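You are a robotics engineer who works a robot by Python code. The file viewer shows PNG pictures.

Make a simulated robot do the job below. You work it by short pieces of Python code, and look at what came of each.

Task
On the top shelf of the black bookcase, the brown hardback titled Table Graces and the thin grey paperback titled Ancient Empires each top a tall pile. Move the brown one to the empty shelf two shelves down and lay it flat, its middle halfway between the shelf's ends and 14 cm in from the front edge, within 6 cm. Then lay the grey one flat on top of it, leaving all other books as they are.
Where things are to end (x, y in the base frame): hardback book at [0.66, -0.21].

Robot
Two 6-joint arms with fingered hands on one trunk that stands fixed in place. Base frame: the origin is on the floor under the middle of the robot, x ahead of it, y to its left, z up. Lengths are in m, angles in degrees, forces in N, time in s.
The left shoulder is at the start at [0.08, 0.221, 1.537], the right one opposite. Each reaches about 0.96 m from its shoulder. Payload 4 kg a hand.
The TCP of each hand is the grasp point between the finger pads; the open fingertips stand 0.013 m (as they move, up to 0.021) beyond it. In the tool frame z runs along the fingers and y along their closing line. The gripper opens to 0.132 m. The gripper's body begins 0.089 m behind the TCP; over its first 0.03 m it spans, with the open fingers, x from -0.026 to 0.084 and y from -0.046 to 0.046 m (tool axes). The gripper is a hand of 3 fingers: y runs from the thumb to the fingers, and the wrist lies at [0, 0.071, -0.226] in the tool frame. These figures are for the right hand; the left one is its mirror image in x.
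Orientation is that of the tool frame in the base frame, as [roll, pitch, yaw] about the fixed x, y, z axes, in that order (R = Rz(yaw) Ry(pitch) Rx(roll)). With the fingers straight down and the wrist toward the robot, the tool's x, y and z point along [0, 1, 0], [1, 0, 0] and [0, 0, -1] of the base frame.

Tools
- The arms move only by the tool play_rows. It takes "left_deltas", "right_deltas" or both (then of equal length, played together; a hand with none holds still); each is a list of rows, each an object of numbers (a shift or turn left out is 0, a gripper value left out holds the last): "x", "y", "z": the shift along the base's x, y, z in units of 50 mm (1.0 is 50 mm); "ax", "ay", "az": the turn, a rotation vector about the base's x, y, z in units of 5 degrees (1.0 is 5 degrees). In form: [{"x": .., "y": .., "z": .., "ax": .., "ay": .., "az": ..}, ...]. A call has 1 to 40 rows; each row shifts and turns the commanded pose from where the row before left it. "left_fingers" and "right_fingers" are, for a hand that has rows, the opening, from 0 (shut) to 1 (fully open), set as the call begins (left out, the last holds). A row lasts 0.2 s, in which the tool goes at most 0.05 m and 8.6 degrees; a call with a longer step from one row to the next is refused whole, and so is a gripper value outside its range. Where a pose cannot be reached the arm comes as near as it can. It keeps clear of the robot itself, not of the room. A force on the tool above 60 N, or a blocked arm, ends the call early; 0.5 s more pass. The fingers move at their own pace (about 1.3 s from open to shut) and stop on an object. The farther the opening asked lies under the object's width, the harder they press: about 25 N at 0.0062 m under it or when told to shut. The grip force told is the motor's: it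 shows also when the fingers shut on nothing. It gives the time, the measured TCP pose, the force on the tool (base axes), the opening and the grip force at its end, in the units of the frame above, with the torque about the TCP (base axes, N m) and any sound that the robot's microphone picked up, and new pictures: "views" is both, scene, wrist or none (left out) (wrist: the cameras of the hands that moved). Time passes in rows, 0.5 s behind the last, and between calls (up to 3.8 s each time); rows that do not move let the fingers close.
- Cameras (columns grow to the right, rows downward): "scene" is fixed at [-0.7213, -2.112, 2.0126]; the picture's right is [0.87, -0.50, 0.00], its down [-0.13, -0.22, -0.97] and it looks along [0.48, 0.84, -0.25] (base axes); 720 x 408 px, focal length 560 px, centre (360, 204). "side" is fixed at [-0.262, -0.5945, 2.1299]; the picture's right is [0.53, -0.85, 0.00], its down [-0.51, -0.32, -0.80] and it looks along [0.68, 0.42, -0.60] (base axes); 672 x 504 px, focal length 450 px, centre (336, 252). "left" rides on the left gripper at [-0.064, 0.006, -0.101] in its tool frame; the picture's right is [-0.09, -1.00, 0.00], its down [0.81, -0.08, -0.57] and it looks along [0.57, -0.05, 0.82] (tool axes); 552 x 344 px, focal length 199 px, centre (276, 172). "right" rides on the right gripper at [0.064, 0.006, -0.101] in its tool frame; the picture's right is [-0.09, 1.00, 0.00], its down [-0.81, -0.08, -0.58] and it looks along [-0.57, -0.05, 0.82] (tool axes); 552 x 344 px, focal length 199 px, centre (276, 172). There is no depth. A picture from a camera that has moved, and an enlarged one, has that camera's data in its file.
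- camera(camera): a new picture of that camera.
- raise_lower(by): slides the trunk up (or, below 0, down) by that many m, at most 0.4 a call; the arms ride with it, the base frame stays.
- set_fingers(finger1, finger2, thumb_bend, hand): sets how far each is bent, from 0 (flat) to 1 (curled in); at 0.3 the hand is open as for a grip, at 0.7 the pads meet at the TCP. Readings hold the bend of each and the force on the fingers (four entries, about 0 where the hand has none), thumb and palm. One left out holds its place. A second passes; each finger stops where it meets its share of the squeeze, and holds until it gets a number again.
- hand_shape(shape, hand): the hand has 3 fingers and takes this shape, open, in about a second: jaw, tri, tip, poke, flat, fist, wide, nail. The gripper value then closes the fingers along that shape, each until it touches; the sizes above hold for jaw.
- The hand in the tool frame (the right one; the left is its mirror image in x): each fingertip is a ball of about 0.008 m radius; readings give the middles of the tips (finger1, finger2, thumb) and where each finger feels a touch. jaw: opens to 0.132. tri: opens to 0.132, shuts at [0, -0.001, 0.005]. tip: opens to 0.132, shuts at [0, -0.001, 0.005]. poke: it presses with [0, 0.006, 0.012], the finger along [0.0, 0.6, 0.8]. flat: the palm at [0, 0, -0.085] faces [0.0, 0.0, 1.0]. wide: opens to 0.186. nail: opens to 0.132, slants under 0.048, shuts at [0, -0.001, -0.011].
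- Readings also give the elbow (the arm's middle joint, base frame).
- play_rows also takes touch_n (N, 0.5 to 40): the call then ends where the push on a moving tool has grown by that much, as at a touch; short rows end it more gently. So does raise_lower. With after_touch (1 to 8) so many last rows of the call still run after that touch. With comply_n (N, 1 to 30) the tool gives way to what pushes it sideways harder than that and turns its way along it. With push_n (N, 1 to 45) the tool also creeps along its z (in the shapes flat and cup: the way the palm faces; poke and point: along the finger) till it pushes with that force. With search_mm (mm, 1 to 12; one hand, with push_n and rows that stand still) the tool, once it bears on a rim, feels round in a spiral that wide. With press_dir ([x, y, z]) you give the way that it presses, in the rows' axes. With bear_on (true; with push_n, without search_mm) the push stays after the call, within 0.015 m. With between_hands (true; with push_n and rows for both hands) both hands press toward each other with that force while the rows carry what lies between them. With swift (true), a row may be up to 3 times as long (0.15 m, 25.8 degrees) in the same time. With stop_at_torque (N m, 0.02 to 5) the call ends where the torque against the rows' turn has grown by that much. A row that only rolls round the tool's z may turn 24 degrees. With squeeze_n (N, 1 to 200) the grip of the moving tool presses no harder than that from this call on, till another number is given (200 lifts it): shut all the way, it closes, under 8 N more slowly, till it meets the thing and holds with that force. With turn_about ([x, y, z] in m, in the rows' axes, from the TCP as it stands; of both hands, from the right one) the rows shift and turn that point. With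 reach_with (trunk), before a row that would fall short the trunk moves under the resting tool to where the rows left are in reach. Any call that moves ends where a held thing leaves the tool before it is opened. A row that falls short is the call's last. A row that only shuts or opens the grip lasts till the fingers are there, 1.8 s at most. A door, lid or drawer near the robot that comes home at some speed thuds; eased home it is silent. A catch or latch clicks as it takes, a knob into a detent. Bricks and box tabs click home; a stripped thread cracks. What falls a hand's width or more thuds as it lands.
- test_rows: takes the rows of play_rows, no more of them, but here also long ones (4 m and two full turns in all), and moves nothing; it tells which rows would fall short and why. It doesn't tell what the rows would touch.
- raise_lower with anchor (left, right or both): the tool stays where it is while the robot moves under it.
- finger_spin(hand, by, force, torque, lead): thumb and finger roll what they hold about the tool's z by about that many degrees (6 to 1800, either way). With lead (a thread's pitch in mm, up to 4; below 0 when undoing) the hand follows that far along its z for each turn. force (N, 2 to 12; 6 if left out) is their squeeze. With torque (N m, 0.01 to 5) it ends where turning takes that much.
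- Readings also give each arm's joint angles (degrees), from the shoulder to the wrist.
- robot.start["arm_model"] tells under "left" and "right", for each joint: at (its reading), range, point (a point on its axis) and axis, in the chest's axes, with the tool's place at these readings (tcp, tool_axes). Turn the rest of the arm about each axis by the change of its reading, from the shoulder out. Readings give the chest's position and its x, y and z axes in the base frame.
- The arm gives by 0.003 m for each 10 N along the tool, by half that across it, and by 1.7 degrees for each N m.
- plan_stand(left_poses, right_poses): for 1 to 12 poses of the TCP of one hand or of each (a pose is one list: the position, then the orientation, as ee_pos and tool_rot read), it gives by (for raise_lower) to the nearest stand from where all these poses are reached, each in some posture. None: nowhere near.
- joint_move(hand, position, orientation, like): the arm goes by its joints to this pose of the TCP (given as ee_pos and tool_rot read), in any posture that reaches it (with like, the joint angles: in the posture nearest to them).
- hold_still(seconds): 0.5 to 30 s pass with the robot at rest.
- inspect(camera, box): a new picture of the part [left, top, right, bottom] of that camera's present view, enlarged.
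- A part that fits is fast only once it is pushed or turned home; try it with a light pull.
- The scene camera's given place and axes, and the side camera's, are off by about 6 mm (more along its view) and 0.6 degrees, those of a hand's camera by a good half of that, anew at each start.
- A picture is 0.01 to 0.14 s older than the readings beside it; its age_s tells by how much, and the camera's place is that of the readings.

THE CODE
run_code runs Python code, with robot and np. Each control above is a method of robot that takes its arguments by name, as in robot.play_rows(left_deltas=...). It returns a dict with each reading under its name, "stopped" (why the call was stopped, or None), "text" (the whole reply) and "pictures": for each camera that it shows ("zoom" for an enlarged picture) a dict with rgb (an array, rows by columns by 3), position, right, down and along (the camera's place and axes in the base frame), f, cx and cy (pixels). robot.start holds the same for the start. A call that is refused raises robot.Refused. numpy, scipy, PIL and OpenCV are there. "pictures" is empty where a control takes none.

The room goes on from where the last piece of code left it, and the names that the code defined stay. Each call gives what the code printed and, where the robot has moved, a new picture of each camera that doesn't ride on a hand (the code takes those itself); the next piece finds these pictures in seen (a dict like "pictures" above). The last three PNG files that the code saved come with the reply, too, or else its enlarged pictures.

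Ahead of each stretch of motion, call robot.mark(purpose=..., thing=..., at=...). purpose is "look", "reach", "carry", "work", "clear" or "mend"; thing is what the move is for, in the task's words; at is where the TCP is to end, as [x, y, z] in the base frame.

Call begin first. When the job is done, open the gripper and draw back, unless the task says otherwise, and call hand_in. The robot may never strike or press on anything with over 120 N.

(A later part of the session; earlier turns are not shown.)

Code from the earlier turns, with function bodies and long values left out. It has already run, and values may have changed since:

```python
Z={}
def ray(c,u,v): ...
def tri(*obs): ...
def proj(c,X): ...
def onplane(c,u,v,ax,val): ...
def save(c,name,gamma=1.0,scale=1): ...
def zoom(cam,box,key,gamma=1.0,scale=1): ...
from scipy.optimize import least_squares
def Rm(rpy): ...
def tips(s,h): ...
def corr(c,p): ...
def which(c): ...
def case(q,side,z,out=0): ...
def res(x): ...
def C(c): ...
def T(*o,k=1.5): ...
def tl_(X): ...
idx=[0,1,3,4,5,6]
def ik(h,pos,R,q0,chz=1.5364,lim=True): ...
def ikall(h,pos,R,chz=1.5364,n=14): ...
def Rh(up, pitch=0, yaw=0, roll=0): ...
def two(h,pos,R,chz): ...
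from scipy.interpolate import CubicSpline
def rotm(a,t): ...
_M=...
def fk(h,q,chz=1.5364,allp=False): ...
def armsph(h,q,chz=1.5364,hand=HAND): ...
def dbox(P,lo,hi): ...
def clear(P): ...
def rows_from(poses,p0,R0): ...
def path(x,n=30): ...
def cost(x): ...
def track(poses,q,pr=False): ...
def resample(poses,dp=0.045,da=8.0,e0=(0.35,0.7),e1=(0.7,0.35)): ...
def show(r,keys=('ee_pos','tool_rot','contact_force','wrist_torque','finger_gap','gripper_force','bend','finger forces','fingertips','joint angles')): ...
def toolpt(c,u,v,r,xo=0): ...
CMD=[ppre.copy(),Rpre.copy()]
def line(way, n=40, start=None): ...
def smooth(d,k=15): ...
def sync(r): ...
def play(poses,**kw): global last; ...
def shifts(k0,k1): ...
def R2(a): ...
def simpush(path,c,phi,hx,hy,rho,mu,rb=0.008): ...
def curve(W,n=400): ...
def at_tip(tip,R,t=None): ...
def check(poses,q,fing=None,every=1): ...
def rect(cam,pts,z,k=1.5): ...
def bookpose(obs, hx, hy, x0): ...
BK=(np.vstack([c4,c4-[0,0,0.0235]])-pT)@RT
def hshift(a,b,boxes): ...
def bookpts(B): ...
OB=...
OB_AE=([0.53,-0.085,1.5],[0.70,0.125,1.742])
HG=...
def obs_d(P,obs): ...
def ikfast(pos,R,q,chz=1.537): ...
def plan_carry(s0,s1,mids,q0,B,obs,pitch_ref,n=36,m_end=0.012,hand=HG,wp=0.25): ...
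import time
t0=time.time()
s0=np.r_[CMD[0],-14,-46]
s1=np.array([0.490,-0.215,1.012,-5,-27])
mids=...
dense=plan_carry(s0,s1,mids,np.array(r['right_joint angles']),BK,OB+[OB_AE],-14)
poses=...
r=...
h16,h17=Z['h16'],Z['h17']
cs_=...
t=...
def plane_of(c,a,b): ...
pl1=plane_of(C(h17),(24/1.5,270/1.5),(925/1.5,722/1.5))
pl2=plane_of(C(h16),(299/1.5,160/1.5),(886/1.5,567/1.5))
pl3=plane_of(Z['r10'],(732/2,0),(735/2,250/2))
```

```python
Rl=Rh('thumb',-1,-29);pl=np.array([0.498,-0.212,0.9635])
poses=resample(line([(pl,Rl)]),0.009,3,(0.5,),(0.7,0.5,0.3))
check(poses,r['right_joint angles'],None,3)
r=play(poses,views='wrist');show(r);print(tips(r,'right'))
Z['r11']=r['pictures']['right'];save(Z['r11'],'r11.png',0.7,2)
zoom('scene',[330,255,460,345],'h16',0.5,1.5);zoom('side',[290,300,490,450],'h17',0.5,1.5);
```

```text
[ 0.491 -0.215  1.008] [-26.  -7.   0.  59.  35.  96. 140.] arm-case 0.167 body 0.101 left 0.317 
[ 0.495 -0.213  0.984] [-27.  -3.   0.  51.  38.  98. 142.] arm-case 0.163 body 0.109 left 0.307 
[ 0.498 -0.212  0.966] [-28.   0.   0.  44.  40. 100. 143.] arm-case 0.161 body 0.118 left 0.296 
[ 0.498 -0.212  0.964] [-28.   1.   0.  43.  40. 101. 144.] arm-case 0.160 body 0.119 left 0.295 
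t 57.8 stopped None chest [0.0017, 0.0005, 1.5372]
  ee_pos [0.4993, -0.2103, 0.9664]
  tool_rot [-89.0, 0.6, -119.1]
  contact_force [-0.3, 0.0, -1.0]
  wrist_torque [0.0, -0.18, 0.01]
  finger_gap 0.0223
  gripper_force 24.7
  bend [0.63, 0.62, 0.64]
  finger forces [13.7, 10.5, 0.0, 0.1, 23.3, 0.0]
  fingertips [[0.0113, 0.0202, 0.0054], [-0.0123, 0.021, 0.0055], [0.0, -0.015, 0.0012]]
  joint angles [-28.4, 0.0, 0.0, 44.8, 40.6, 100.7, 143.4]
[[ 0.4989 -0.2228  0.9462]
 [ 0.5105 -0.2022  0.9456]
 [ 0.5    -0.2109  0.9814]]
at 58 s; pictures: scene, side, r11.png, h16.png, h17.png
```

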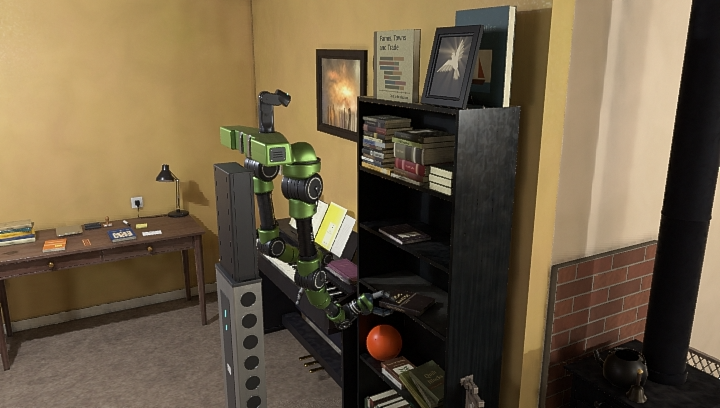

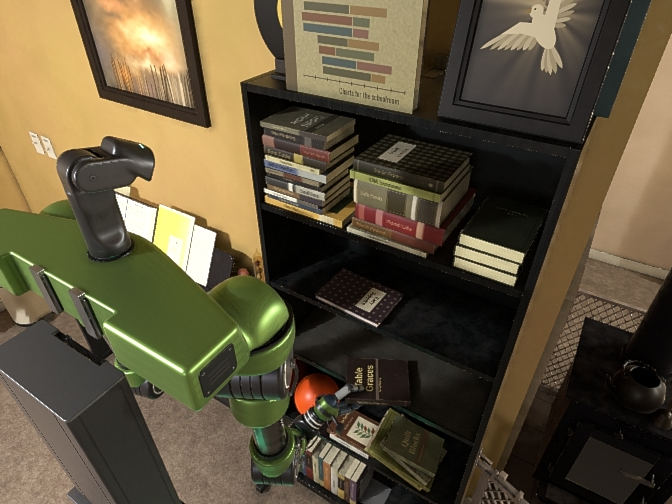

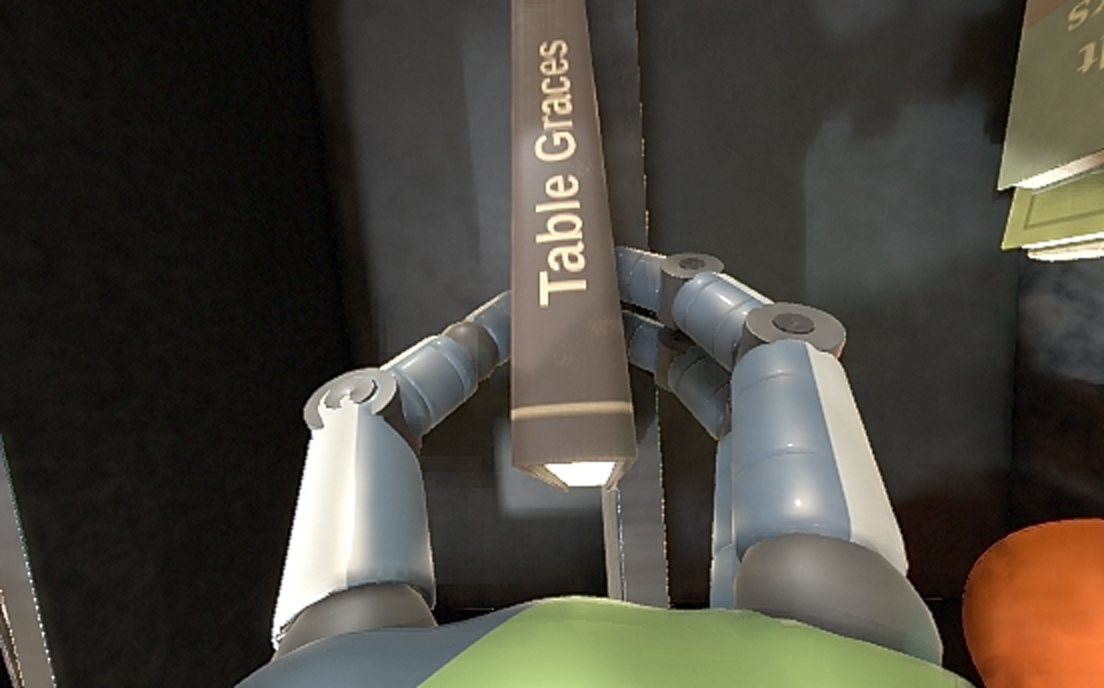

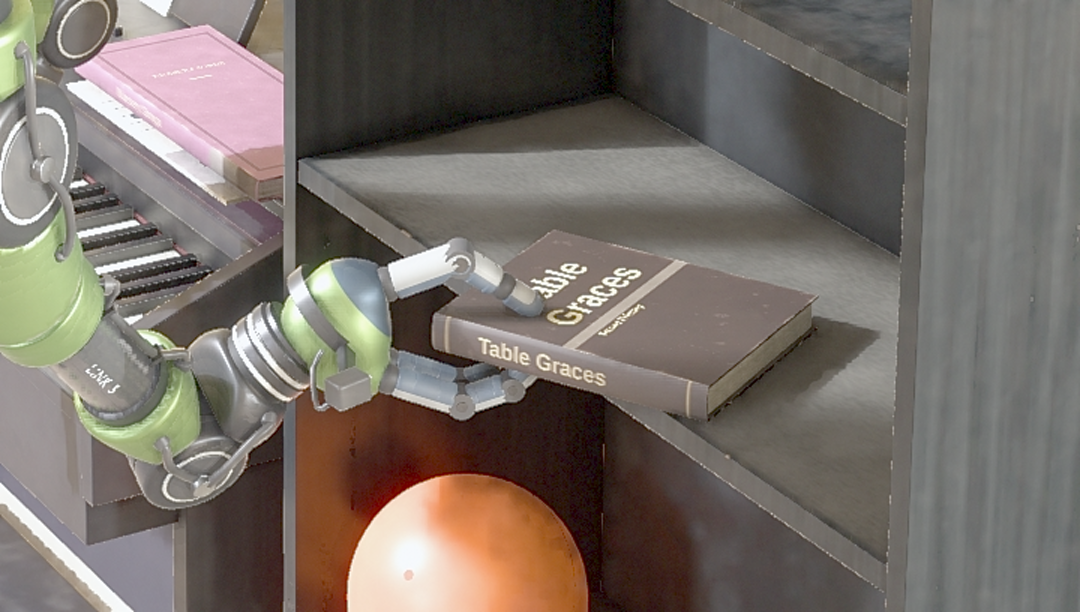

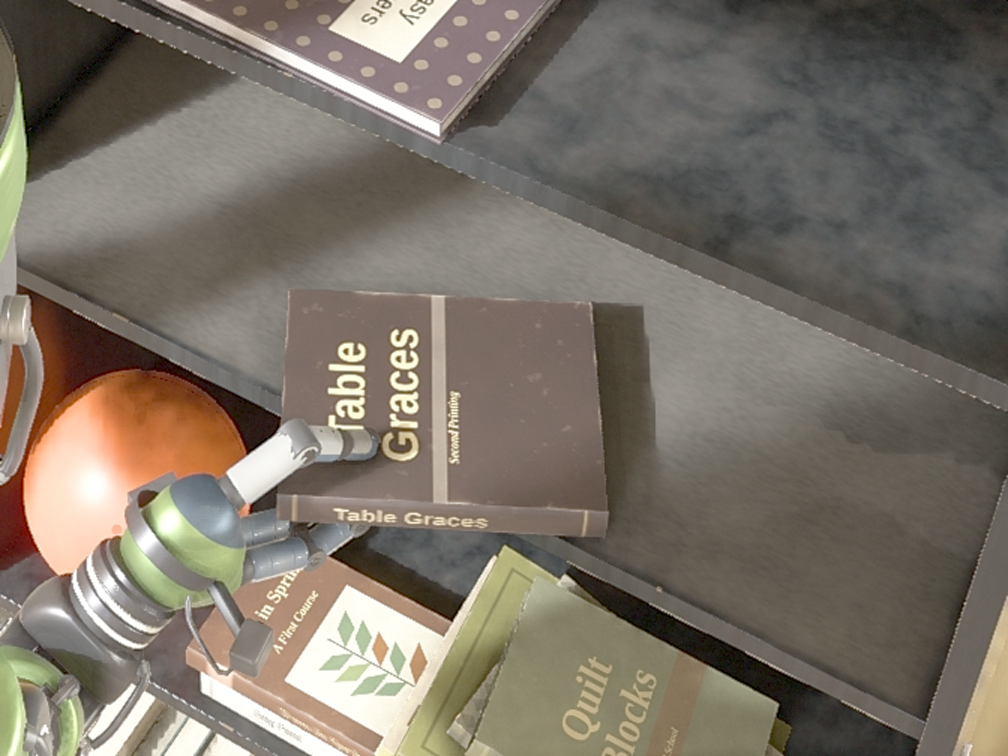

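```python
h16,h17=Z['h16'],Z['h17']
cs_=[T((h17,278,494),(h16,434,313)),T((h17,608,511),(h16,710,386)),T((h17,592,302),(h16,818,296)),T((h17,289,290),(h16,554,230))]
for c in cs_:print(c)
A=np.array([c[0] for c in cs_]);c0=A.mean(0)[:2];ph0=np.arctan2(*(A[0]-A[1]+A[3]-A[2])[1::-1])-np.pi/2;print(c0,np.degrees(ph0))
for s_,ye in [(0.075,-0.135),(0.075,-0.125),(0.08,-0.12)]:
    a=c0+R2(ph0)@[-0.096,s_];e=np.array([0.662-0.086,ye])
    for bow in [0,0.008]:
        pp=curve([a,(a+e)/2+bow*np.array([-0.5,0.87]),e])
        for rho in [0.11,0.125]:
            c,ph,l=simpush(pp,c0,ph0,0.078,0.0975,rho,0.42)[-1];print(s_,ye,bow,rho,a.round(3),c.round(3),round(np.degrees(ph),1),l.round(3))
```

```text
(array([ 0.4496, -0.1826,  0.9761]), [0.0006, 0.0006])
(array([ 0.5432, -0.3542,  0.9752]), [0.0001, 0.0001])
(array([ 0.6801, -0.281 ,  0.9759]), [0.0006, 0.0006])
(array([ 0.5869, -0.1098,  0.976 ]), [0.0002, 0.0002])
[ 0.565  -0.2319] 28.58703347563063
0.075 -0.135 0 0.11 [ 0.445 -0.212] [ 0.658 -0.21 ] -3.1 [-0.086  0.071]
0.075 -0.135 0 0.125 [ 0.445 -0.212] [ 0.664 -0.204] 1.5 [-0.086  0.072]
0.075 -0.135 0.008 0.11 [ 0.445 -0.212] [ 0.657 -0.213] -3.9 [-0.086  0.072]
0.075 -0.135 0.008 0.125 [ 0.445 -0.212] [ 0.663 -0.207] 0.8 [-0.086  0.073]
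0.075 -0.125 0 0.11 [ 0.445 -0.212] [ 0.655 -0.205] -5.4 [-0.086  0.072]
0.075 -0.125 0 0.125 [ 0.445 -0.212] [ 0.661 -0.198] -0.7 [-0.086  0.072]
0.075 -0.125 0.008 0.11 [ 0.445 -0.212] [ 0.653 -0.207] -6.4 [-0.086  0.073]
0.075 -0.125 0.008 0.125 [ 0.445 -0.212] [ 0.66 -0.2 ] -1.4 [-0.086  0.073]
0.08 -0.12 0 0.11 [ 0.442 -0.208] [ 0.653 -0.207] -6.4 [-0.086  0.078]
0.08 -0.12 0 0.125 [ 0.442 -0.208] [ 0.66 -0.2 ] -1.8 [-0.086  0.077]
0.08 -0.12 0.008 0.11 [ 0.442 -0.208] [ 0.651 -0.208] -7.5 [-0.086  0.077]
0.08 -0.12 0.008 0.125 [ 0.442 -0.208] [ 0.658 -0.202] -2.5 [-0.086  0.078]
at 58 s; pictures: none, as the robot has not moved
```

```python
for s_,ye in [(0.08,-0.13),(0.08,-0.12),(0.08,-0.11),(0.075,-0.12)]:
    a=c0+R2(ph0)@[-0.096,s_];e=np.array([0.634-0.086,ye])
    pp=curve([a,(a+e)/2+0.006*np.array([-0.7,0.7]),e])
    for rho in [0.10,0.125]:
        c,ph,l=simpush(pp,c0,ph0,0.078,0.0975,rho,0.42)[-1];print(s_,ye,rho,a.round(3),c.round(3),round(np.degrees(ph),1),l.round(3))
fL=np.array([-0.012,0.048,0.005]);FJ=np.array([fL,[0.012,0.048,0.005],[-0.012,0.054,-0.016],[-0.012,0.055,-0.046]])
a=c0+R2(ph0)@[-0.096,0.08];e=np.array([0.548,-0.122])
way=[at_tip([0.495,-0.204,0.918],Rh('thumb',2,-28),fL),at_tip([0.432,-0.213,0.935],Rh('thumb',14,-20),fL),at_tip([0.430,-0.216,0.966],Rh('thumb',21,-16),fL),at_tip([a[0],a[1],0.966],Rh('thumb',22,-15),fL)]
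poses=[(CMD[0].copy(),CMD[1].copy())]+resample(smooth(line(way),15),0.02,4,(0.4,),(0.6,))
qn=check(poses,r['right_joint angles'],FJ[:2])
pp=curve([a,(a+e)/2+0.006*np.array([-0.7,0.7]),e],60)
d2=[at_tip([x_,y_,0.966],Rh('thumb',22,-15+14*t),fL) for (x_,y_),t in zip(pp,np.linspace(0,1,60))]
poses2=resample(d2,0.011,3,(0.7,),(0.7,0.4));check(poses2,qn,FJ,3);print(len(poses),len(poses2))
```

```text
0.08 -0.13 0.1 [ 0.442 -0.208] [ 0.629 -0.213] -3.6 [-0.086  0.078]
0.08 -0.13 0.125 [ 0.442 -0.208] [ 0.639 -0.204] 3.4 [-0.086  0.079]
0.08 -0.12 0.1 [ 0.442 -0.208] [ 0.625 -0.208] -6.0 [-0.086  0.079]
0.08 -0.12 0.125 [ 0.442 -0.208] [ 0.636 -0.198] 1.3 [-0.086  0.079]
0.08 -0.11 0.1 [ 0.442 -0.208] [ 0.622 -0.204] -7.7 [-0.086  0.083]
0.08 -0.11 0.125 [ 0.442 -0.208] [ 0.633 -0.192] -0.6 [-0.086  0.081]
0.075 -0.12 0.1 [ 0.445 -0.212] [ 0.625 -0.204] -6.2 [-0.086  0.075]
0.075 -0.12 0.125 [ 0.445 -0.212] [ 0.635 -0.193] 1.1 [-0.086  0.075]
[ 0.498 -0.212  0.964] [-28.   1.   0.  43.  40. 101. 144.] arm-case 0.160 body 0.119 left 0.295 [[0.509, -0.204, 0.916], [0.497, -0.225, 0.916]]
[ 0.493 -0.212  0.965] [-29.  -2.   0.  48.  41.  98. 142.] arm-case 0.168 body 0.111 left 0.303 [[0.503, -0.204, 0.917], [0.491, -0.225, 0.917]]
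[ 0.48  -0.215  0.968] [-30.  -8.   0.  58.  42.  92. 140.] arm-case 0.187 body 0.100 left 0.313 [[0.487, -0.205, 0.92], [0.476, -0.226, 0.92]]
[ 0.467 -0.218  0.972] [-30. -13.   0.  66.  43.  87. 139.] arm-case 0.206 body 0.097 left 0.311 [[0.471, -0.207, 0.924], [0.461, -0.229, 0.924]]
[ 0.454 -0.221  0.977] [-30. -18.   0.  74.  44.  82. 138.] arm-case 0.224 body 0.101 left 0.310 [[0.456, -0.209, 0.928], [0.446, -0.232, 0.928]]
[ 0.441 -0.225  0.981] [-30. -22.   0.  80.  45.  77. 137.] arm-case 0.241 body 0.108 left 0.309 [[0.44, -0.212, 0.933], [0.432, -0.234, 0.933]]
[ 0.435 -0.228  0.989] [-29. -26.   0.  86.  46.  71. 137.] arm-case 0.250 body 0.110 left 0.308 [[0.432, -0.214, 0.941], [0.424, -0.236, 0.941]]
[ 0.437 -0.229  1.002] [-26. -29.   0.  93.  46.  63. 136.] arm-case 0.251 body 0.107 left 0.306 [[0.431, -0.215, 0.955], [0.424, -0.238, 0.955]]
[ 0.443 -0.228  1.013] [-23. -30.   0.  98.  46.  55. 135.] arm-case 0.246 body 0.104 left 0.305 [[0.434, -0.213, 0.966], [0.428, -0.236, 0.966]]
[ 0.452 -0.223  1.012] [-23. -29.   0.  98.  46.  54. 135.] arm-case 0.238 body 0.103 left 0.303 [[0.442, -0.208, 0.966], [0.436, -0.231, 0.966]]
[ 0.457 -0.217  1.012] [-23. -28.   0.  98.  46.  53. 135.] arm-case 0.233 body 0.103 left 0.302 [[0.447, -0.203, 0.966], [0.441, -0.226, 0.966], [0.426, -0.197, 0.968], [0.399, -0.19, 0.979]]
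[ 0.479 -0.196  1.012] [-23. -25.   0.  96.  44.  51. 136.] arm-case 0.215 body 0.103 left 0.299 [[0.468, -0.181, 0.966], [0.463, -0.205, 0.966], [0.447, -0.177, 0.968], [0.419, -0.172, 0.979]]
[ 0.501 -0.175  1.012] [-23. -22.   0.  94.  42.  48. 138.] arm-case 0.194 body 0.097 left 0.299 [[0.49, -0.161, 0.966], [0.487, -0.185, 0.966], [0.468, -0.158, 0.968], [0.441, -0.154, 0.979]]
[ 0.526 -0.157  1.012] [-22. -19.   0.  92.  39.  44. 141.] arm-case 0.171 body 0.091 left 0.303 [[0.514, -0.144, 0.966], [0.512, -0.168, 0.966], [0.492, -0.142, 0.968], [0.464, -0.139, 0.979]]
[ 0.552 -0.14   1.012] [-21. -16.   0.  89.  35.  41. 145.] arm-case 0.146 body 0.088 left 0.305 [[0.539, -0.128, 0.966], [0.538, -0.152, 0.966], [0.517, -0.127, 0.968], [0.489, -0.126, 0.979]]
[ 0.561 -0.134  1.012] [-21. -14.   0.  88.  33.  40. 147.] arm-case 0.137 body 0.088 left 0.307 [[0.548, -0.122, 0.966], [0.548, -0.146, 0.966], [0.526, -0.122, 0.968], [0.498, -0.121, 0.979]]
10 15
at 58 s; pictures: none, as the robot has not moved
```

```python
robot.mark(purpose='clear',thing='brown hardback Table Graces',at=poses[-1][0].tolist())
r=play([poses[0]]+poses,right_fingers=0.6);show(r);print(tips(r,'right'))
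zoom('side',[290,300,490,450],'h18',0.5,1.5)
hshift(Z['h17'],Z['h18'],dict(book=(255,200,410,335)))
```

```text
t 62.4 stopped None chest [0.0013, 0.0014, 1.5367]
  ee_pos [0.4536, -0.2207, 1.0142]
  tool_rot [-112.1, 0.4, -105.4]
  contact_force [-0.3, -0.3, -0.7]
  wrist_torque [0.02, 0.02, 0.01]
  finger_gap 0.0785
  gripper_force 0.1
  bend [0.46, 0.46, 0.46]
  finger forces [0.0, 0.0, 0.0, 0.0, 0.0, 0.1]
  fingertips [[0.0118, 0.0476, 0.0059], [-0.0121, 0.0472, 0.0047], [-0.0006, -0.0486, 0.0036]]
  joint angles [-23.1, -29.0, 0.0, 98.3, 47.1, 54.2, 134.5]
[[ 0.4386 -0.2285  0.9678]
 [ 0.444  -0.2052  0.9688]
 [ 0.4745 -0.2262  1.0579]]
book [0.01 0.47]
at 62 s; pictures: scene, side, h18.png
```

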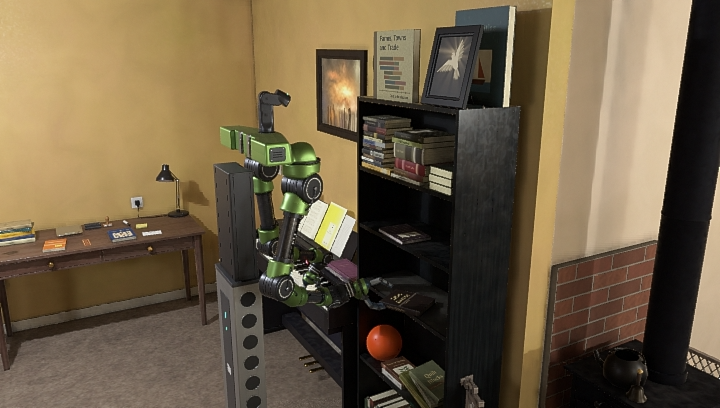

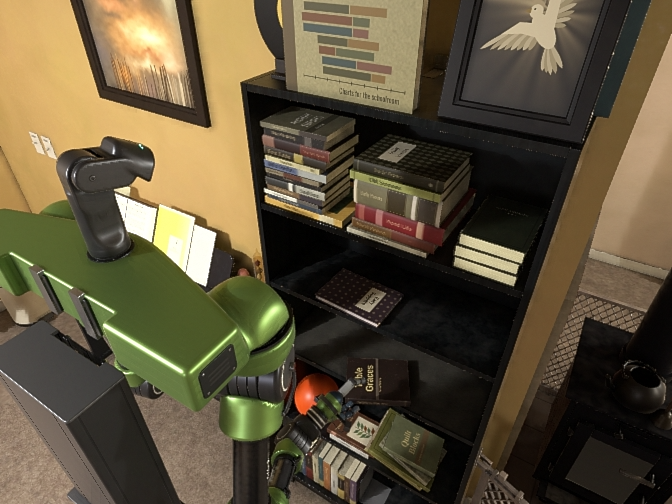

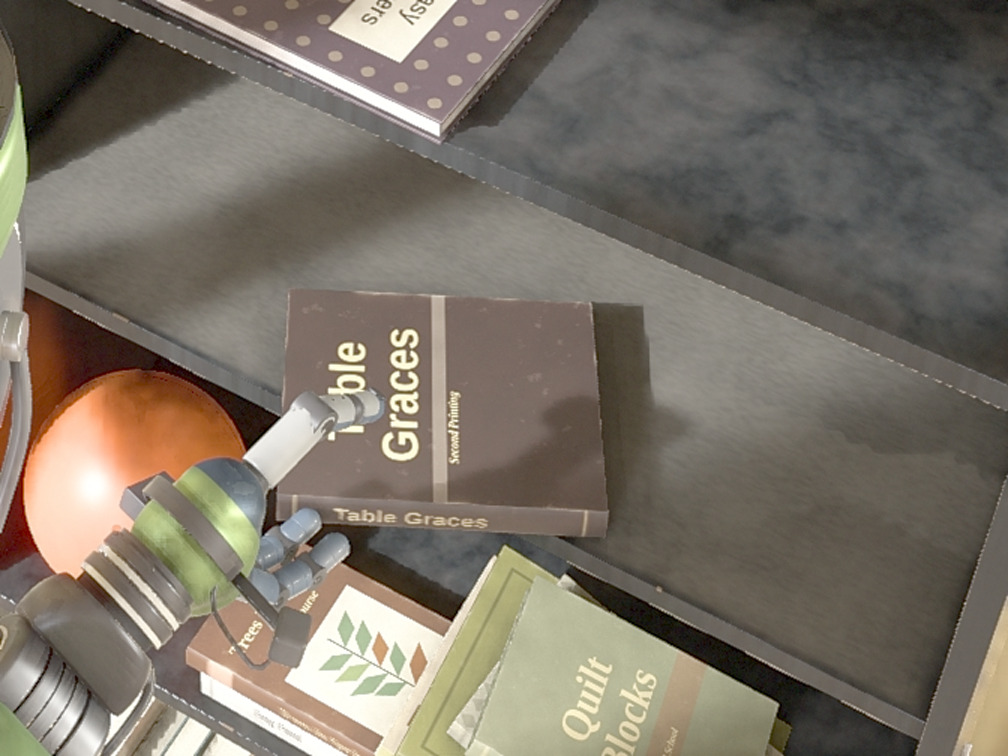

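```python
sync(r)
robot.mark(purpose='carry',thing='brown hardback Table Graces',at=poses2[-1][0].tolist())
r=play(poses2,views='wrist');show(r);print(tips(r,'right'))
zoom('scene',[330,255,460,345],'h16',0.5,1.5);zoom('side',[290,300,490,450],'h17',0.5,1.5);
```

```text
t 65.9 stopped None chest [0.0015, 0.0015, 1.5367]
  ee_pos [0.5602, -0.1348, 1.0103]
  tool_rot [-112.7, -0.2, -91.1]
  contact_force [-1.1, -0.1, -1.1]
  wrist_torque [0.0, 0.06, -0.02]
  finger_gap 0.0781
  gripper_force 0.0
  bend [0.45, 0.46, 0.46]
  finger forces [1.4, 0.0, 0.0, 0.0, 0.0, 0.0]
  fingertips [[0.0122, 0.0482, 0.0045], [-0.0121, 0.0472, 0.0047], [-0.0006, -0.0486, 0.0036]]
  joint angles [-20.3, -14.7, 0.0, 88.7, 33.1, 39.4, 146.5]
[[ 0.5455 -0.1469  0.9641]
 [ 0.5466 -0.1226  0.9649]
 [ 0.5823 -0.1345  1.0537]]
at 66 s; pictures: scene, side, h16.png, h17.png
```

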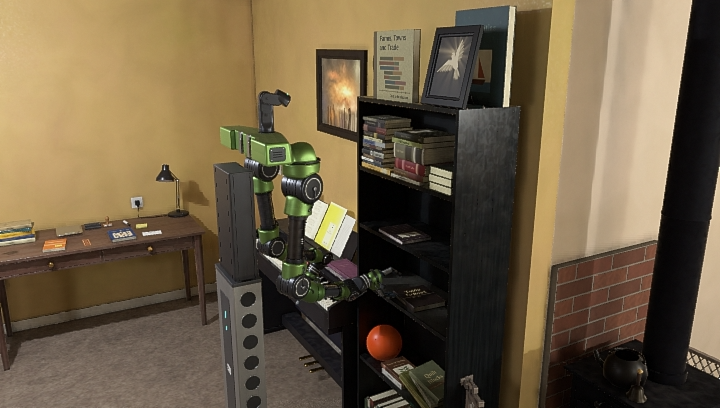

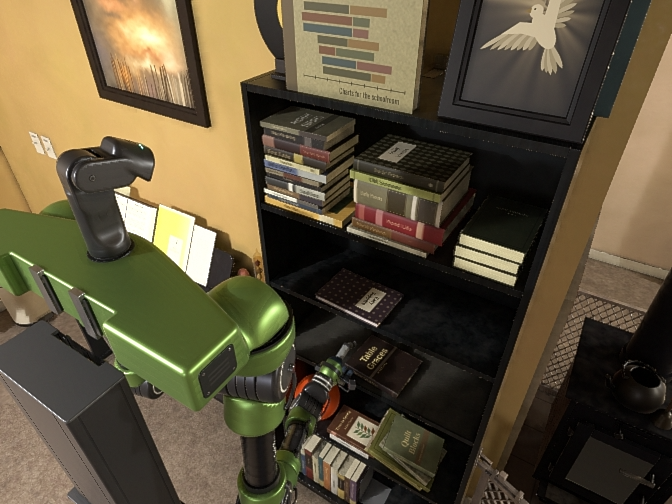

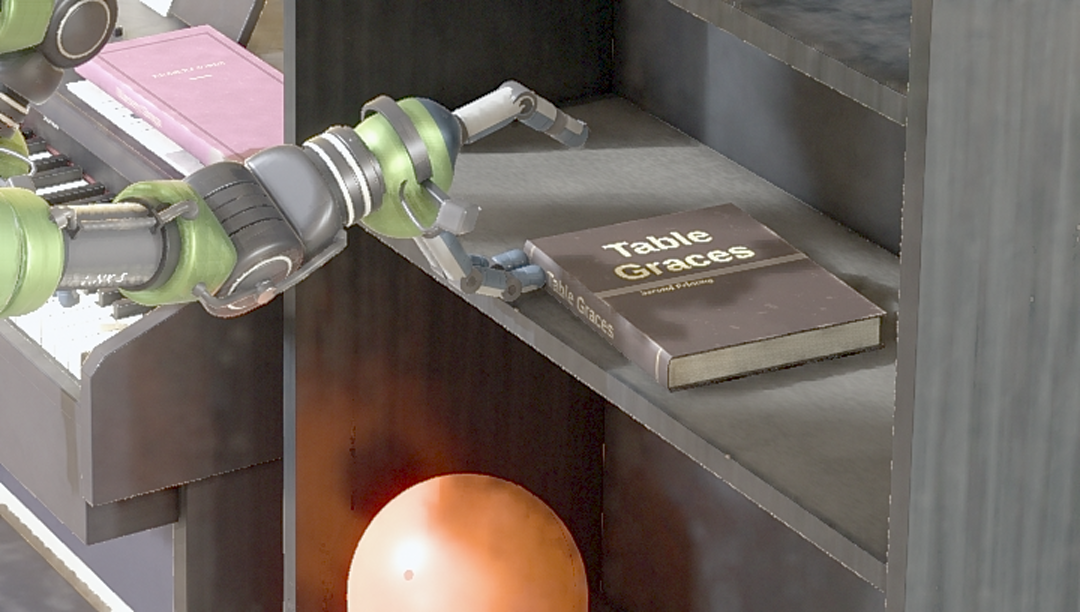

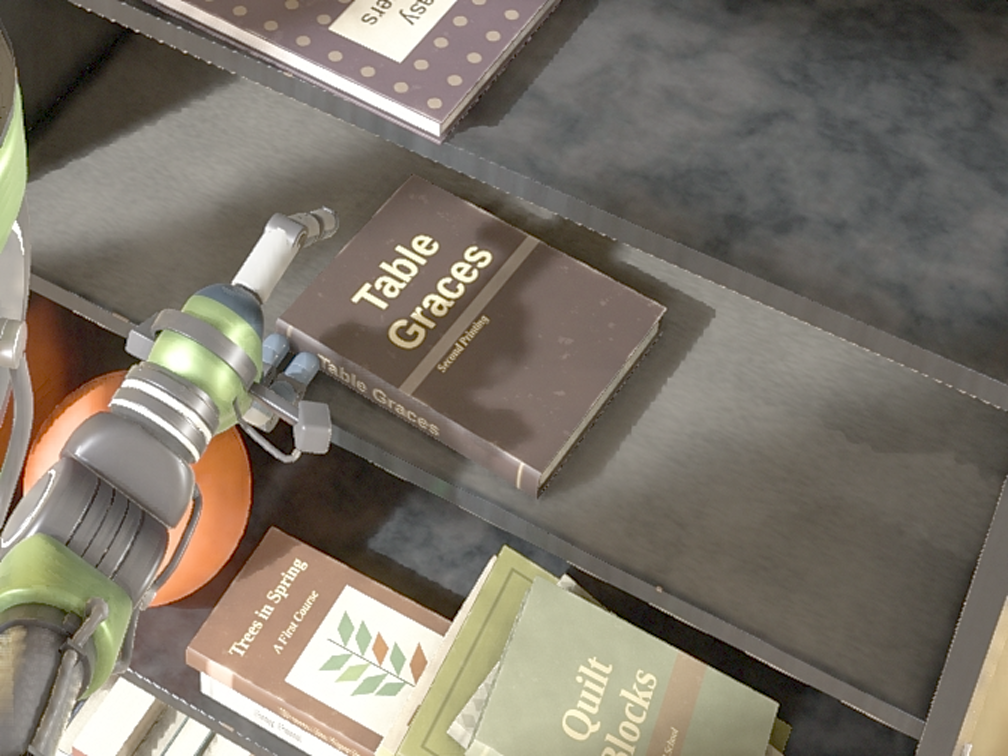

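```python
h16,h17=Z['h16'],Z['h17']
cs_=[T((h17,281,317),(h16,528,241)),T((h17,542,474),(h16,671,357)),T((h17,666,309),(h16,885,313)),T((h17,414,175),(h16,731,204))]
A=np.array([c[0] for c in cs_]);print(A);cTG=A.mean(0)[:2];phTG=np.arctan2(*(A[0]-A[1]+A[3]-A[2])[1::-1])-np.pi/2;print(cTG,np.degrees(phTG));TGc=A
zoom('side',[232,72,344,156],'g1',0.45,1.5);zoom('scene',[350,92,410,126],'g2',0.45,1.5);zoom('side',[240,150,352,234],'g3',0.45,1.5);
```

```text
[[ 0.5632 -0.1167  0.9765]
 [ 0.5449 -0.3101  0.9761]
 [ 0.7003 -0.3241  0.9763]
 [ 0.7172 -0.1316  0.9762]]
[ 0.6314 -0.2206] -5.211831424282656
at 66 s; pictures: g1.png, g2.png, g3.png
```

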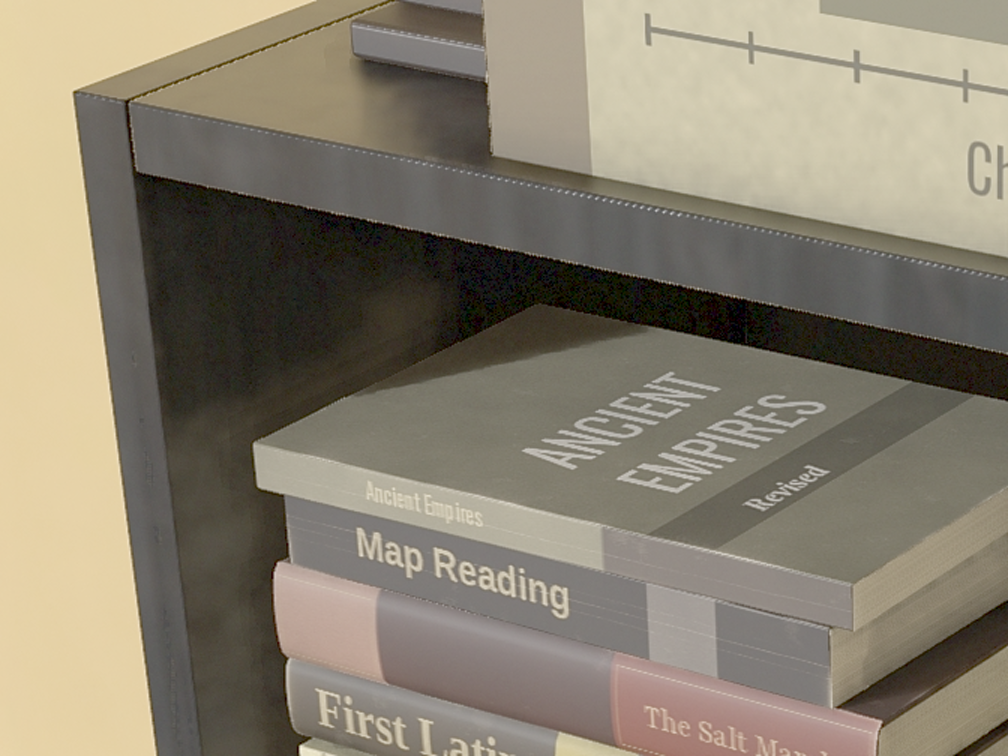

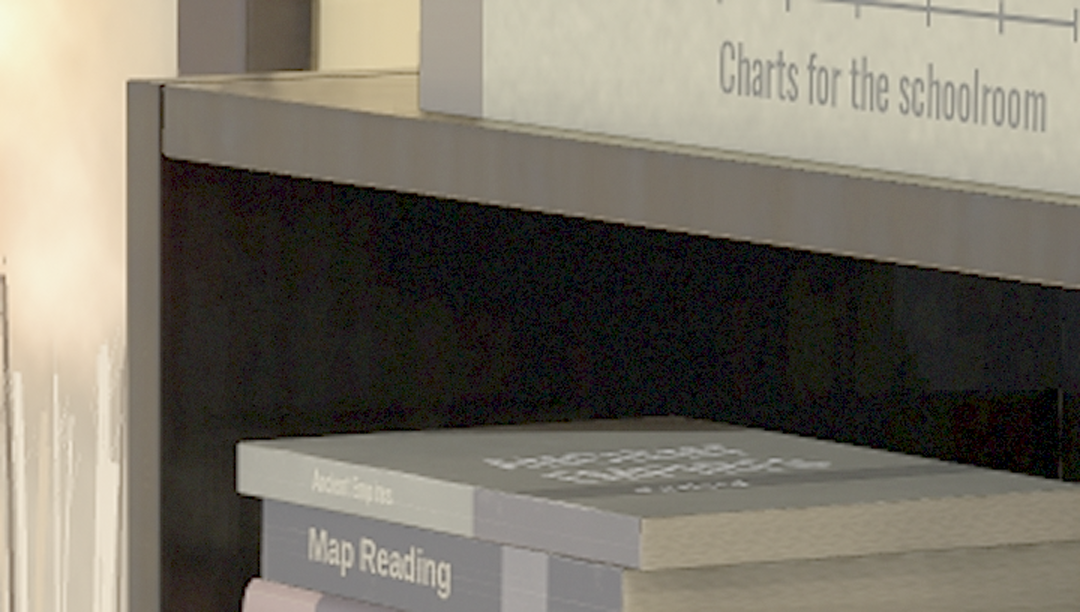

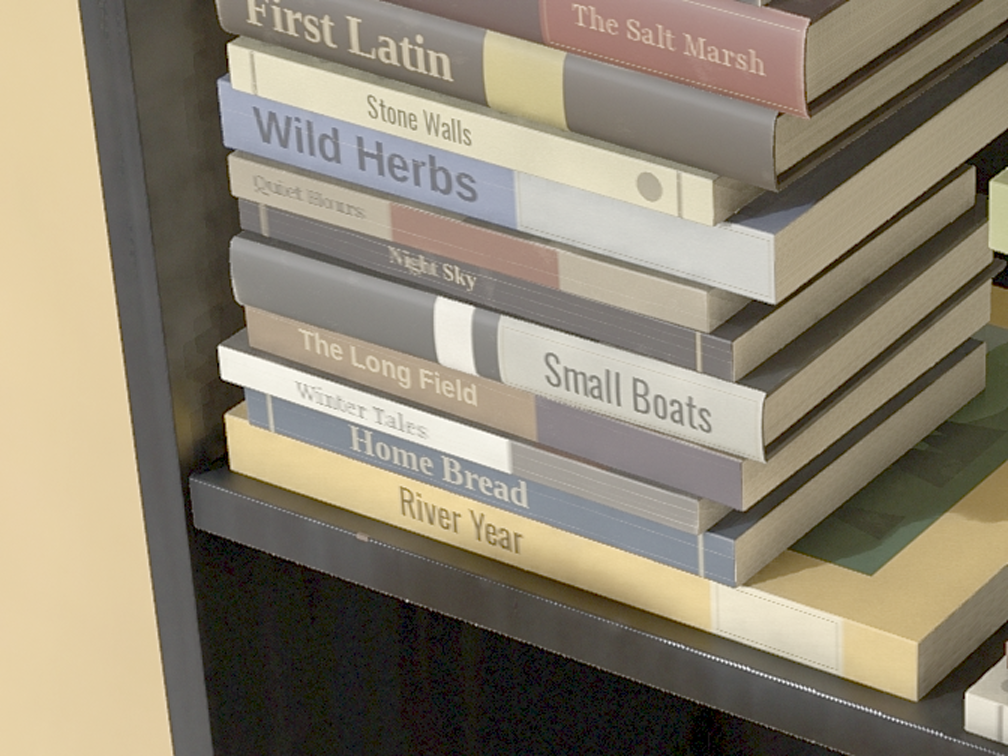

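```python
g1,g2=Z['g1'],Z['g2']
for n,o_ in dict(top_out=[(g1,75,92),(g2,128,81)],top_in=[(g1,129,101),(g2,162,85)],under_in=[(g1,135,173),(g2,163,156)],AEfl=[(g1,253,442),(g2,237,442)],AEflb=[(g1,257,488),(g2,238,493)],AEbl=[(g1,540,303),(g2,675,416)],AEfr=[(g1,852,584),(g2,641,519)],MRfl=[(g1,285,496),(g2,262,499)],MRfr=[(g1,831,629),(g2,622,571)],SMfl=[(g1,280,562),(g2,254,580)]).items():print(n,T(*o_))
print(onplane(C(g1),160/1.5,460/1.5,0,0.5225),onplane(C(g2),161/1.5,450/1.5,0,0.5225))
cA=[0.600,0.0195];phA=np.radians(1.0)
for W in ([[0.565,0.1205],[0.553,0.108],[0.531,0.08],[0.512,0.047],[0.501,0.02]],[[0.56,0.1205],[0.55,0.108],[0.530,0.08],[0.511,0.047],[0.497,0.012]]):
  pp=curve(W)
  for rho in [0.085,0.11]:
    L=simpush(pp,cA,phA,0.065,0.0925,rho,0.42)
    for i in [199,399]:
        c,ph,l=L[i];print(rho,pp[i].round(3),'com',c.round(3),'phi',round(np.degrees(ph)),'depth',round(l[0]+0.065,3),'corner',(c+R2(ph)@[-0.065,0.0925]).round(3))
    print('  max y of rear-left corner',max((c+R2(ph)@[0.065,0.0925])[1] for c,ph,l in L).round(3))
for pt in [15,22]:
  for yaw in [0,5,10,15,20]: print(pt,yaw,two('right',[0.55,0.12,1.70],Rh('thumb',pt,yaw),1.537))
```

```text
top_out (array([0.5229, 0.1499, 1.8291]), [0.0001, 0.0001])
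top_in (array([0.5229, 0.1321, 1.8293]), [0.0001, 0.0001])
under_in (array([0.5236, 0.1333, 1.8114]), [0.0003, 0.0003])
AEfl (array([0.533 , 0.1117, 1.7421]), [0.0001, 0.0001])
AEflb (array([0.5337, 0.1126, 1.7292]), [0.0, 0.0])
AEbl (array([0.6627, 0.1128, 1.7416]), [0.0002, 0.0002])
AEfr (array([ 0.5376, -0.0735,  1.741 ]), [0.0001, 0.0001])
MRfl (array([0.5361, 0.1049, 1.728 ]), [0.0003, 0.0003])
MRfr (array([ 0.5361, -0.068 ,  1.7285]), [0.0001, 0.0001])
SMfl (array([0.5374, 0.1106, 1.7075]), [0.0002, 0.0002])
[0.5225 0.1356 1.7359] [0.5225 0.1322 1.7387]
0.085 [0.527 0.074] com [ 0.593 -0.01 ] phi 18 depth 0.028 corner [0.503 0.058]
0.085 [0.501 0.02 ] com [ 0.594 -0.038] phi 34 depth 0.02 corner [0.489 0.002]
  max y of rear-left corner 0.113
0.11 [0.527 0.074] com [ 0.59  -0.014] phi 13 depth 0.023 corner [0.506 0.061]
0.11 [0.501 0.02 ] com [ 0.588 -0.049] phi 26 depth 0.017 corner [0.489 0.005]
  max y of rear-left corner 0.113
0.085 [0.523 0.069] com [ 0.593 -0.013] phi 19 depth 0.026 corner [0.502 0.053]
0.085 [0.497 0.012] com [ 0.596 -0.04 ] phi 36 depth 0.016 corner [ 0.489 -0.004]
  max y of rear-left corner 0.113
0.11 [0.523 0.069] com [ 0.59  -0.017] phi 14 depth 0.022 corner [0.504 0.056]
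0.11 [0.497 0.012] com [ 0.589 -0.053] phi 28 depth 0.014 corner [ 0.488 -0.002]
  max y of rear-left corner 0.113
15 0 (array([-56.,  56.,   0., 117., 121.,  61.,   7.]), array([0.27, 0.05, 1.36]))
15 5 (array([-54.,  55.,   0., 120., 129.,  62.,   5.]), array([0.27, 0.04, 1.35]))
15 10 (array([-52.,  55.,   0., 122., 137.,  63.,   2.]), array([0.28, 0.04, 1.35]))
15 15 (array([-49.,  54.,   0., 125., 145.,  64.,   1.]), array([0.29, 0.03, 1.35]))
15 20 (array([-46.,  54.,   0., 126., 154.,  66.,  -0.]), array([0.3 , 0.02, 1.35]))
22 0 (array([-56.,  60.,   0., 114., 123.,  69.,   5.]), array([0.27, 0.06, 1.38]))
22 5 (array([-54.,  60.,   0., 117., 130.,  70.,   3.]), array([0.28, 0.05, 1.38]))
22 10 (array([-52.,  59.,   0., 120., 138.,  71.,   1.]), array([0.29, 0.05, 1.38]))
22 15 (array([-49.,  59.,   0., 122., 146.,  73.,  -1.]), array([0.3 , 0.04, 1.38]))
22 20 (array([-46.,  59.,   0., 124., 154.,  75.,  -1.]), array([0.31, 0.03, 1.38]))
at 66 s; pictures: none, as the robot has not moved
```

```python
sync(r)
thA=np.array([0,-0.0555,0.004]);RA=Rh('thumb',29,7);pA=np.array([0.505,0.116,1.7405])-RA@thA;print(pA)
HO=np.array([[0,0,-0.112,0.046],[0,0.025,-0.172,0.04],[0.064,0.006,-0.104,0.022],[0,-0.055,0.005,0.01],[0,-0.057,-0.045,0.013],[0.012,0.054,0.005,0.01],[-0.012,0.054,0.005,0.01],[0.012,0.056,-0.046,0.013],[-0.012,0.056,-0.046,0.013]])
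s0=np.r_[0.53,-0.133,1.018,22,-2];s1=np.r_[pA,29,7]
mids=[[0.46,-0.11,1.08,20,-6],[0.44,-0.06,1.25,18,-8],[0.44,0.02,1.45,20,-6],[0.44,0.08,1.64,25,0]]
t0=time.time();dense=plan_carry(s0,s1,mids,np.array(r['right_joint angles']),None,OB+[OB_AE],22,n=26,m_end=0.008,hand=HO,wp=0.05);print(time.time()-t0)
```

```text
[0.4748 0.1123 1.6939]
[ 0.53  -0.133  1.018 22.    -2.   ] [-24. -18.   0.  92.  38.  43. 141.] arm 0.187 hand 0.005 book 0.050 other 0.094 e 0.0000
[ 0.512 -0.118  1.049 21.319 -2.025] [-30. -21.   0.  99.  46.  44. 132.] arm 0.214 hand 0.041 book 0.081 other 0.106 e 0.0000
[ 0.495 -0.103  1.08  20.702 -2.059] [-35. -23.   0. 106.  53.  46. 123.] arm 0.234 hand 0.070 book 0.115 other 0.121 e 0.0000
[ 0.481 -0.088  1.112 20.214 -2.109] [-41. -25.   0. 112.  60.  48. 114.] arm 0.236 hand 0.048 book 0.147 other 0.123 e 0.0000
[ 0.469 -0.073  1.144 19.919 -2.183] [-46. -25.   0. 117.  65.  50. 105.] arm 0.240 hand 0.027 book 0.146 other 0.124 e 0.0000
[ 0.461 -0.058  1.177 19.862 -2.283] [-50. -24.   0. 122.  71.  52.  96.] arm 0.242 hand 0.027 book 0.132 other 0.124 e 0.0000
[ 0.456 -0.043  1.21  20.001 -2.383] [-54. -22.   0. 126.  75.  54.  87.] arm 0.246 hand 0.032 book 0.122 other 0.123 e 0.0000
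[ 0.453 -0.028  1.244 20.274 -2.452] [-56. -19.   0. 130.  80.  55.  78.] arm 0.248 hand 0.034 book 0.117 other 0.121 e 0.0000
[ 0.452 -0.013  1.278 20.619 -2.456] [-58. -15.   0. 133.  85.  56.  69.] arm 0.250 hand 0.035 book 0.119 other 0.120 e 0.0000
[ 0.451  0.001  1.312 20.987 -2.367] [-60. -11.   0. 136.  89.  57.  60.] arm 0.250 hand 0.036 book 0.119 other 0.114 e 0.0000
[ 0.451  0.014  1.346 21.379 -2.171] [-61.  -5.   0. 138.  94.  58.  51.] arm 0.250 hand 0.036 book 0.120 other 0.102 e 0.0000
[ 0.451  0.027  1.38  21.808 -1.857] [-62.   0.   0. 139.  98.  60.  42.] arm 0.250 hand 0.035 book 0.120 other 0.095 e 0.0000
[ 0.452  0.04   1.414 22.286 -1.414] [-63.   7.   0. 140. 102.  61.  34.] arm 0.249 hand 0.033 book 0.119 other 0.097 e 0.0000
[ 0.454  0.051  1.448 22.829 -0.833] [-63.  13.   0. 140. 106.  63.  27.] arm 0.247 hand 0.031 book 0.118 other 0.095 e 0.0000
[ 0.456  0.062  1.483 23.447 -0.109] [-64.  20.   0. 140. 109.  66.  19.] arm 0.245 hand 0.030 book 0.117 other 0.083 e 0.0000
[ 0.458  0.073  1.517 24.153  0.762] [-64.  28.   0. 139. 113.  68.  13.] arm 0.243 hand 0.035 book 0.115 other 0.078 e 0.0000
[ 0.461  0.082  1.552 24.959  1.783] [-64.  35.   0. 137. 116.  71.   8.] arm 0.244 hand 0.031 book 0.113 other 0.082 e 0.0000
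[ 0.464  0.09   1.587 25.871  2.952] [-63.  42.   0. 135. 119.  74.   3.] arm 0.240 hand 0.027 book 0.114 other 0.068 e 0.0000
[ 0.468  0.098  1.623 26.867  4.237] [-63.  49.   0. 132. 122.  77.  -1.] arm 0.232 hand 0.023 book 0.110 other 0.053 e 0.0000
[ 0.471  0.105  1.658 27.92   5.599] [-62.  56.   0. 128. 124.  80.  -4.] arm 0.218 hand 0.019 book 0.106 other 0.051 e 0.0000
[ 0.475  0.112  1.694 29.     7.   ] [-62.  62.   0. 124. 126.  83.  -5.] arm 0.206 hand 0.012 book 0.103 other 0.056 e 0.0000
21.620187759399414
at 66 s; pictures: none, as the robot has not moved
```

```python
dd=[tuple(CMD)]+[(p-np.array([0.012*np.sin(np.pi*min(1,t/0.85)),0,0]),R) for (p,R),t in zip(dense,np.linspace(0,1,len(dense)))]
poses=resample(smooth(dd[:1]+line([dd[1]],8)+dd[1:],9),0.046,7,(0.25,0.5,0.75),(0.75,0.5,0.25));print(len(poses))
t=robot.test_rows(right_deltas=rows_from(poses,*CMD))['text'];print(t)
if t.startswith('every row'):
    robot.mark(purpose='reach',thing='grey paperback Ancient Empires',at=pA.tolist())
    r=play(poses,right_fingers=0.7,views='wrist');show(r);print(tips(r,'right'))
    Z['r12']=r['pictures']['right'];save(Z['r12'],'r12.png',0.6,2)
    zoom('side',[200,72,344,180],'g1',0.5,1.5);zoom('scene',[335,95,405,135],'g2',0.5,1.5)
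    for t in tips(r,'right'):print(proj(C(Z['g1']),t)*1.5,proj(C(Z['g2']),t)*1.5,proj(Z['r12'],t)*2)
```

```text
20
every row is in reach
right fingertips at the last pose, as now bent (base frame): [[0.458, 0.098, 1.65], [0.456, 0.121, 1.652], [0.501, 0.115, 1.736]]
t 70.8 stopped None chest [0.004, 0.0014, 1.5351]
  ee_pos [0.4746, 0.1127, 1.6948]
  tool_rot [-118.5, 0.0, -82.8]
  contact_force [1.0, 0.4, 0.4]
  wrist_torque [-0.01, 0.01, 0.01]
  finger_gap 0.0917
  gripper_force 0.1
  bend [0.42, 0.42, 0.42]
  finger forces [0.0, 0.1, 0.1, 0.0, 0.0, 0.0]
  fingertips [[0.012, 0.0546, 0.0049], [-0.0118, 0.0535, 0.0052], [-0.0003, -0.0556, 0.0038]]
  joint angles [-61.7, 62.4, 0.0, 125.0, 126.5, 82.8, -6.1]
[[0.4545 0.0981 1.6445]
 [0.4523 0.1218 1.6453]
 [0.5042 0.1167 1.7418]]
[333.2802 703.5956] [224.6533 684.6573] [736.3947 269.4525]
[275.5577 687.3878] [180.1492 672.0502] [719.8066 337.2526]
[353.843  368.3775] [342.085  334.4886] [378.0034 335.9094]
at 71 s; pictures: scene, side, r12.png, g1.png, g2.png
```

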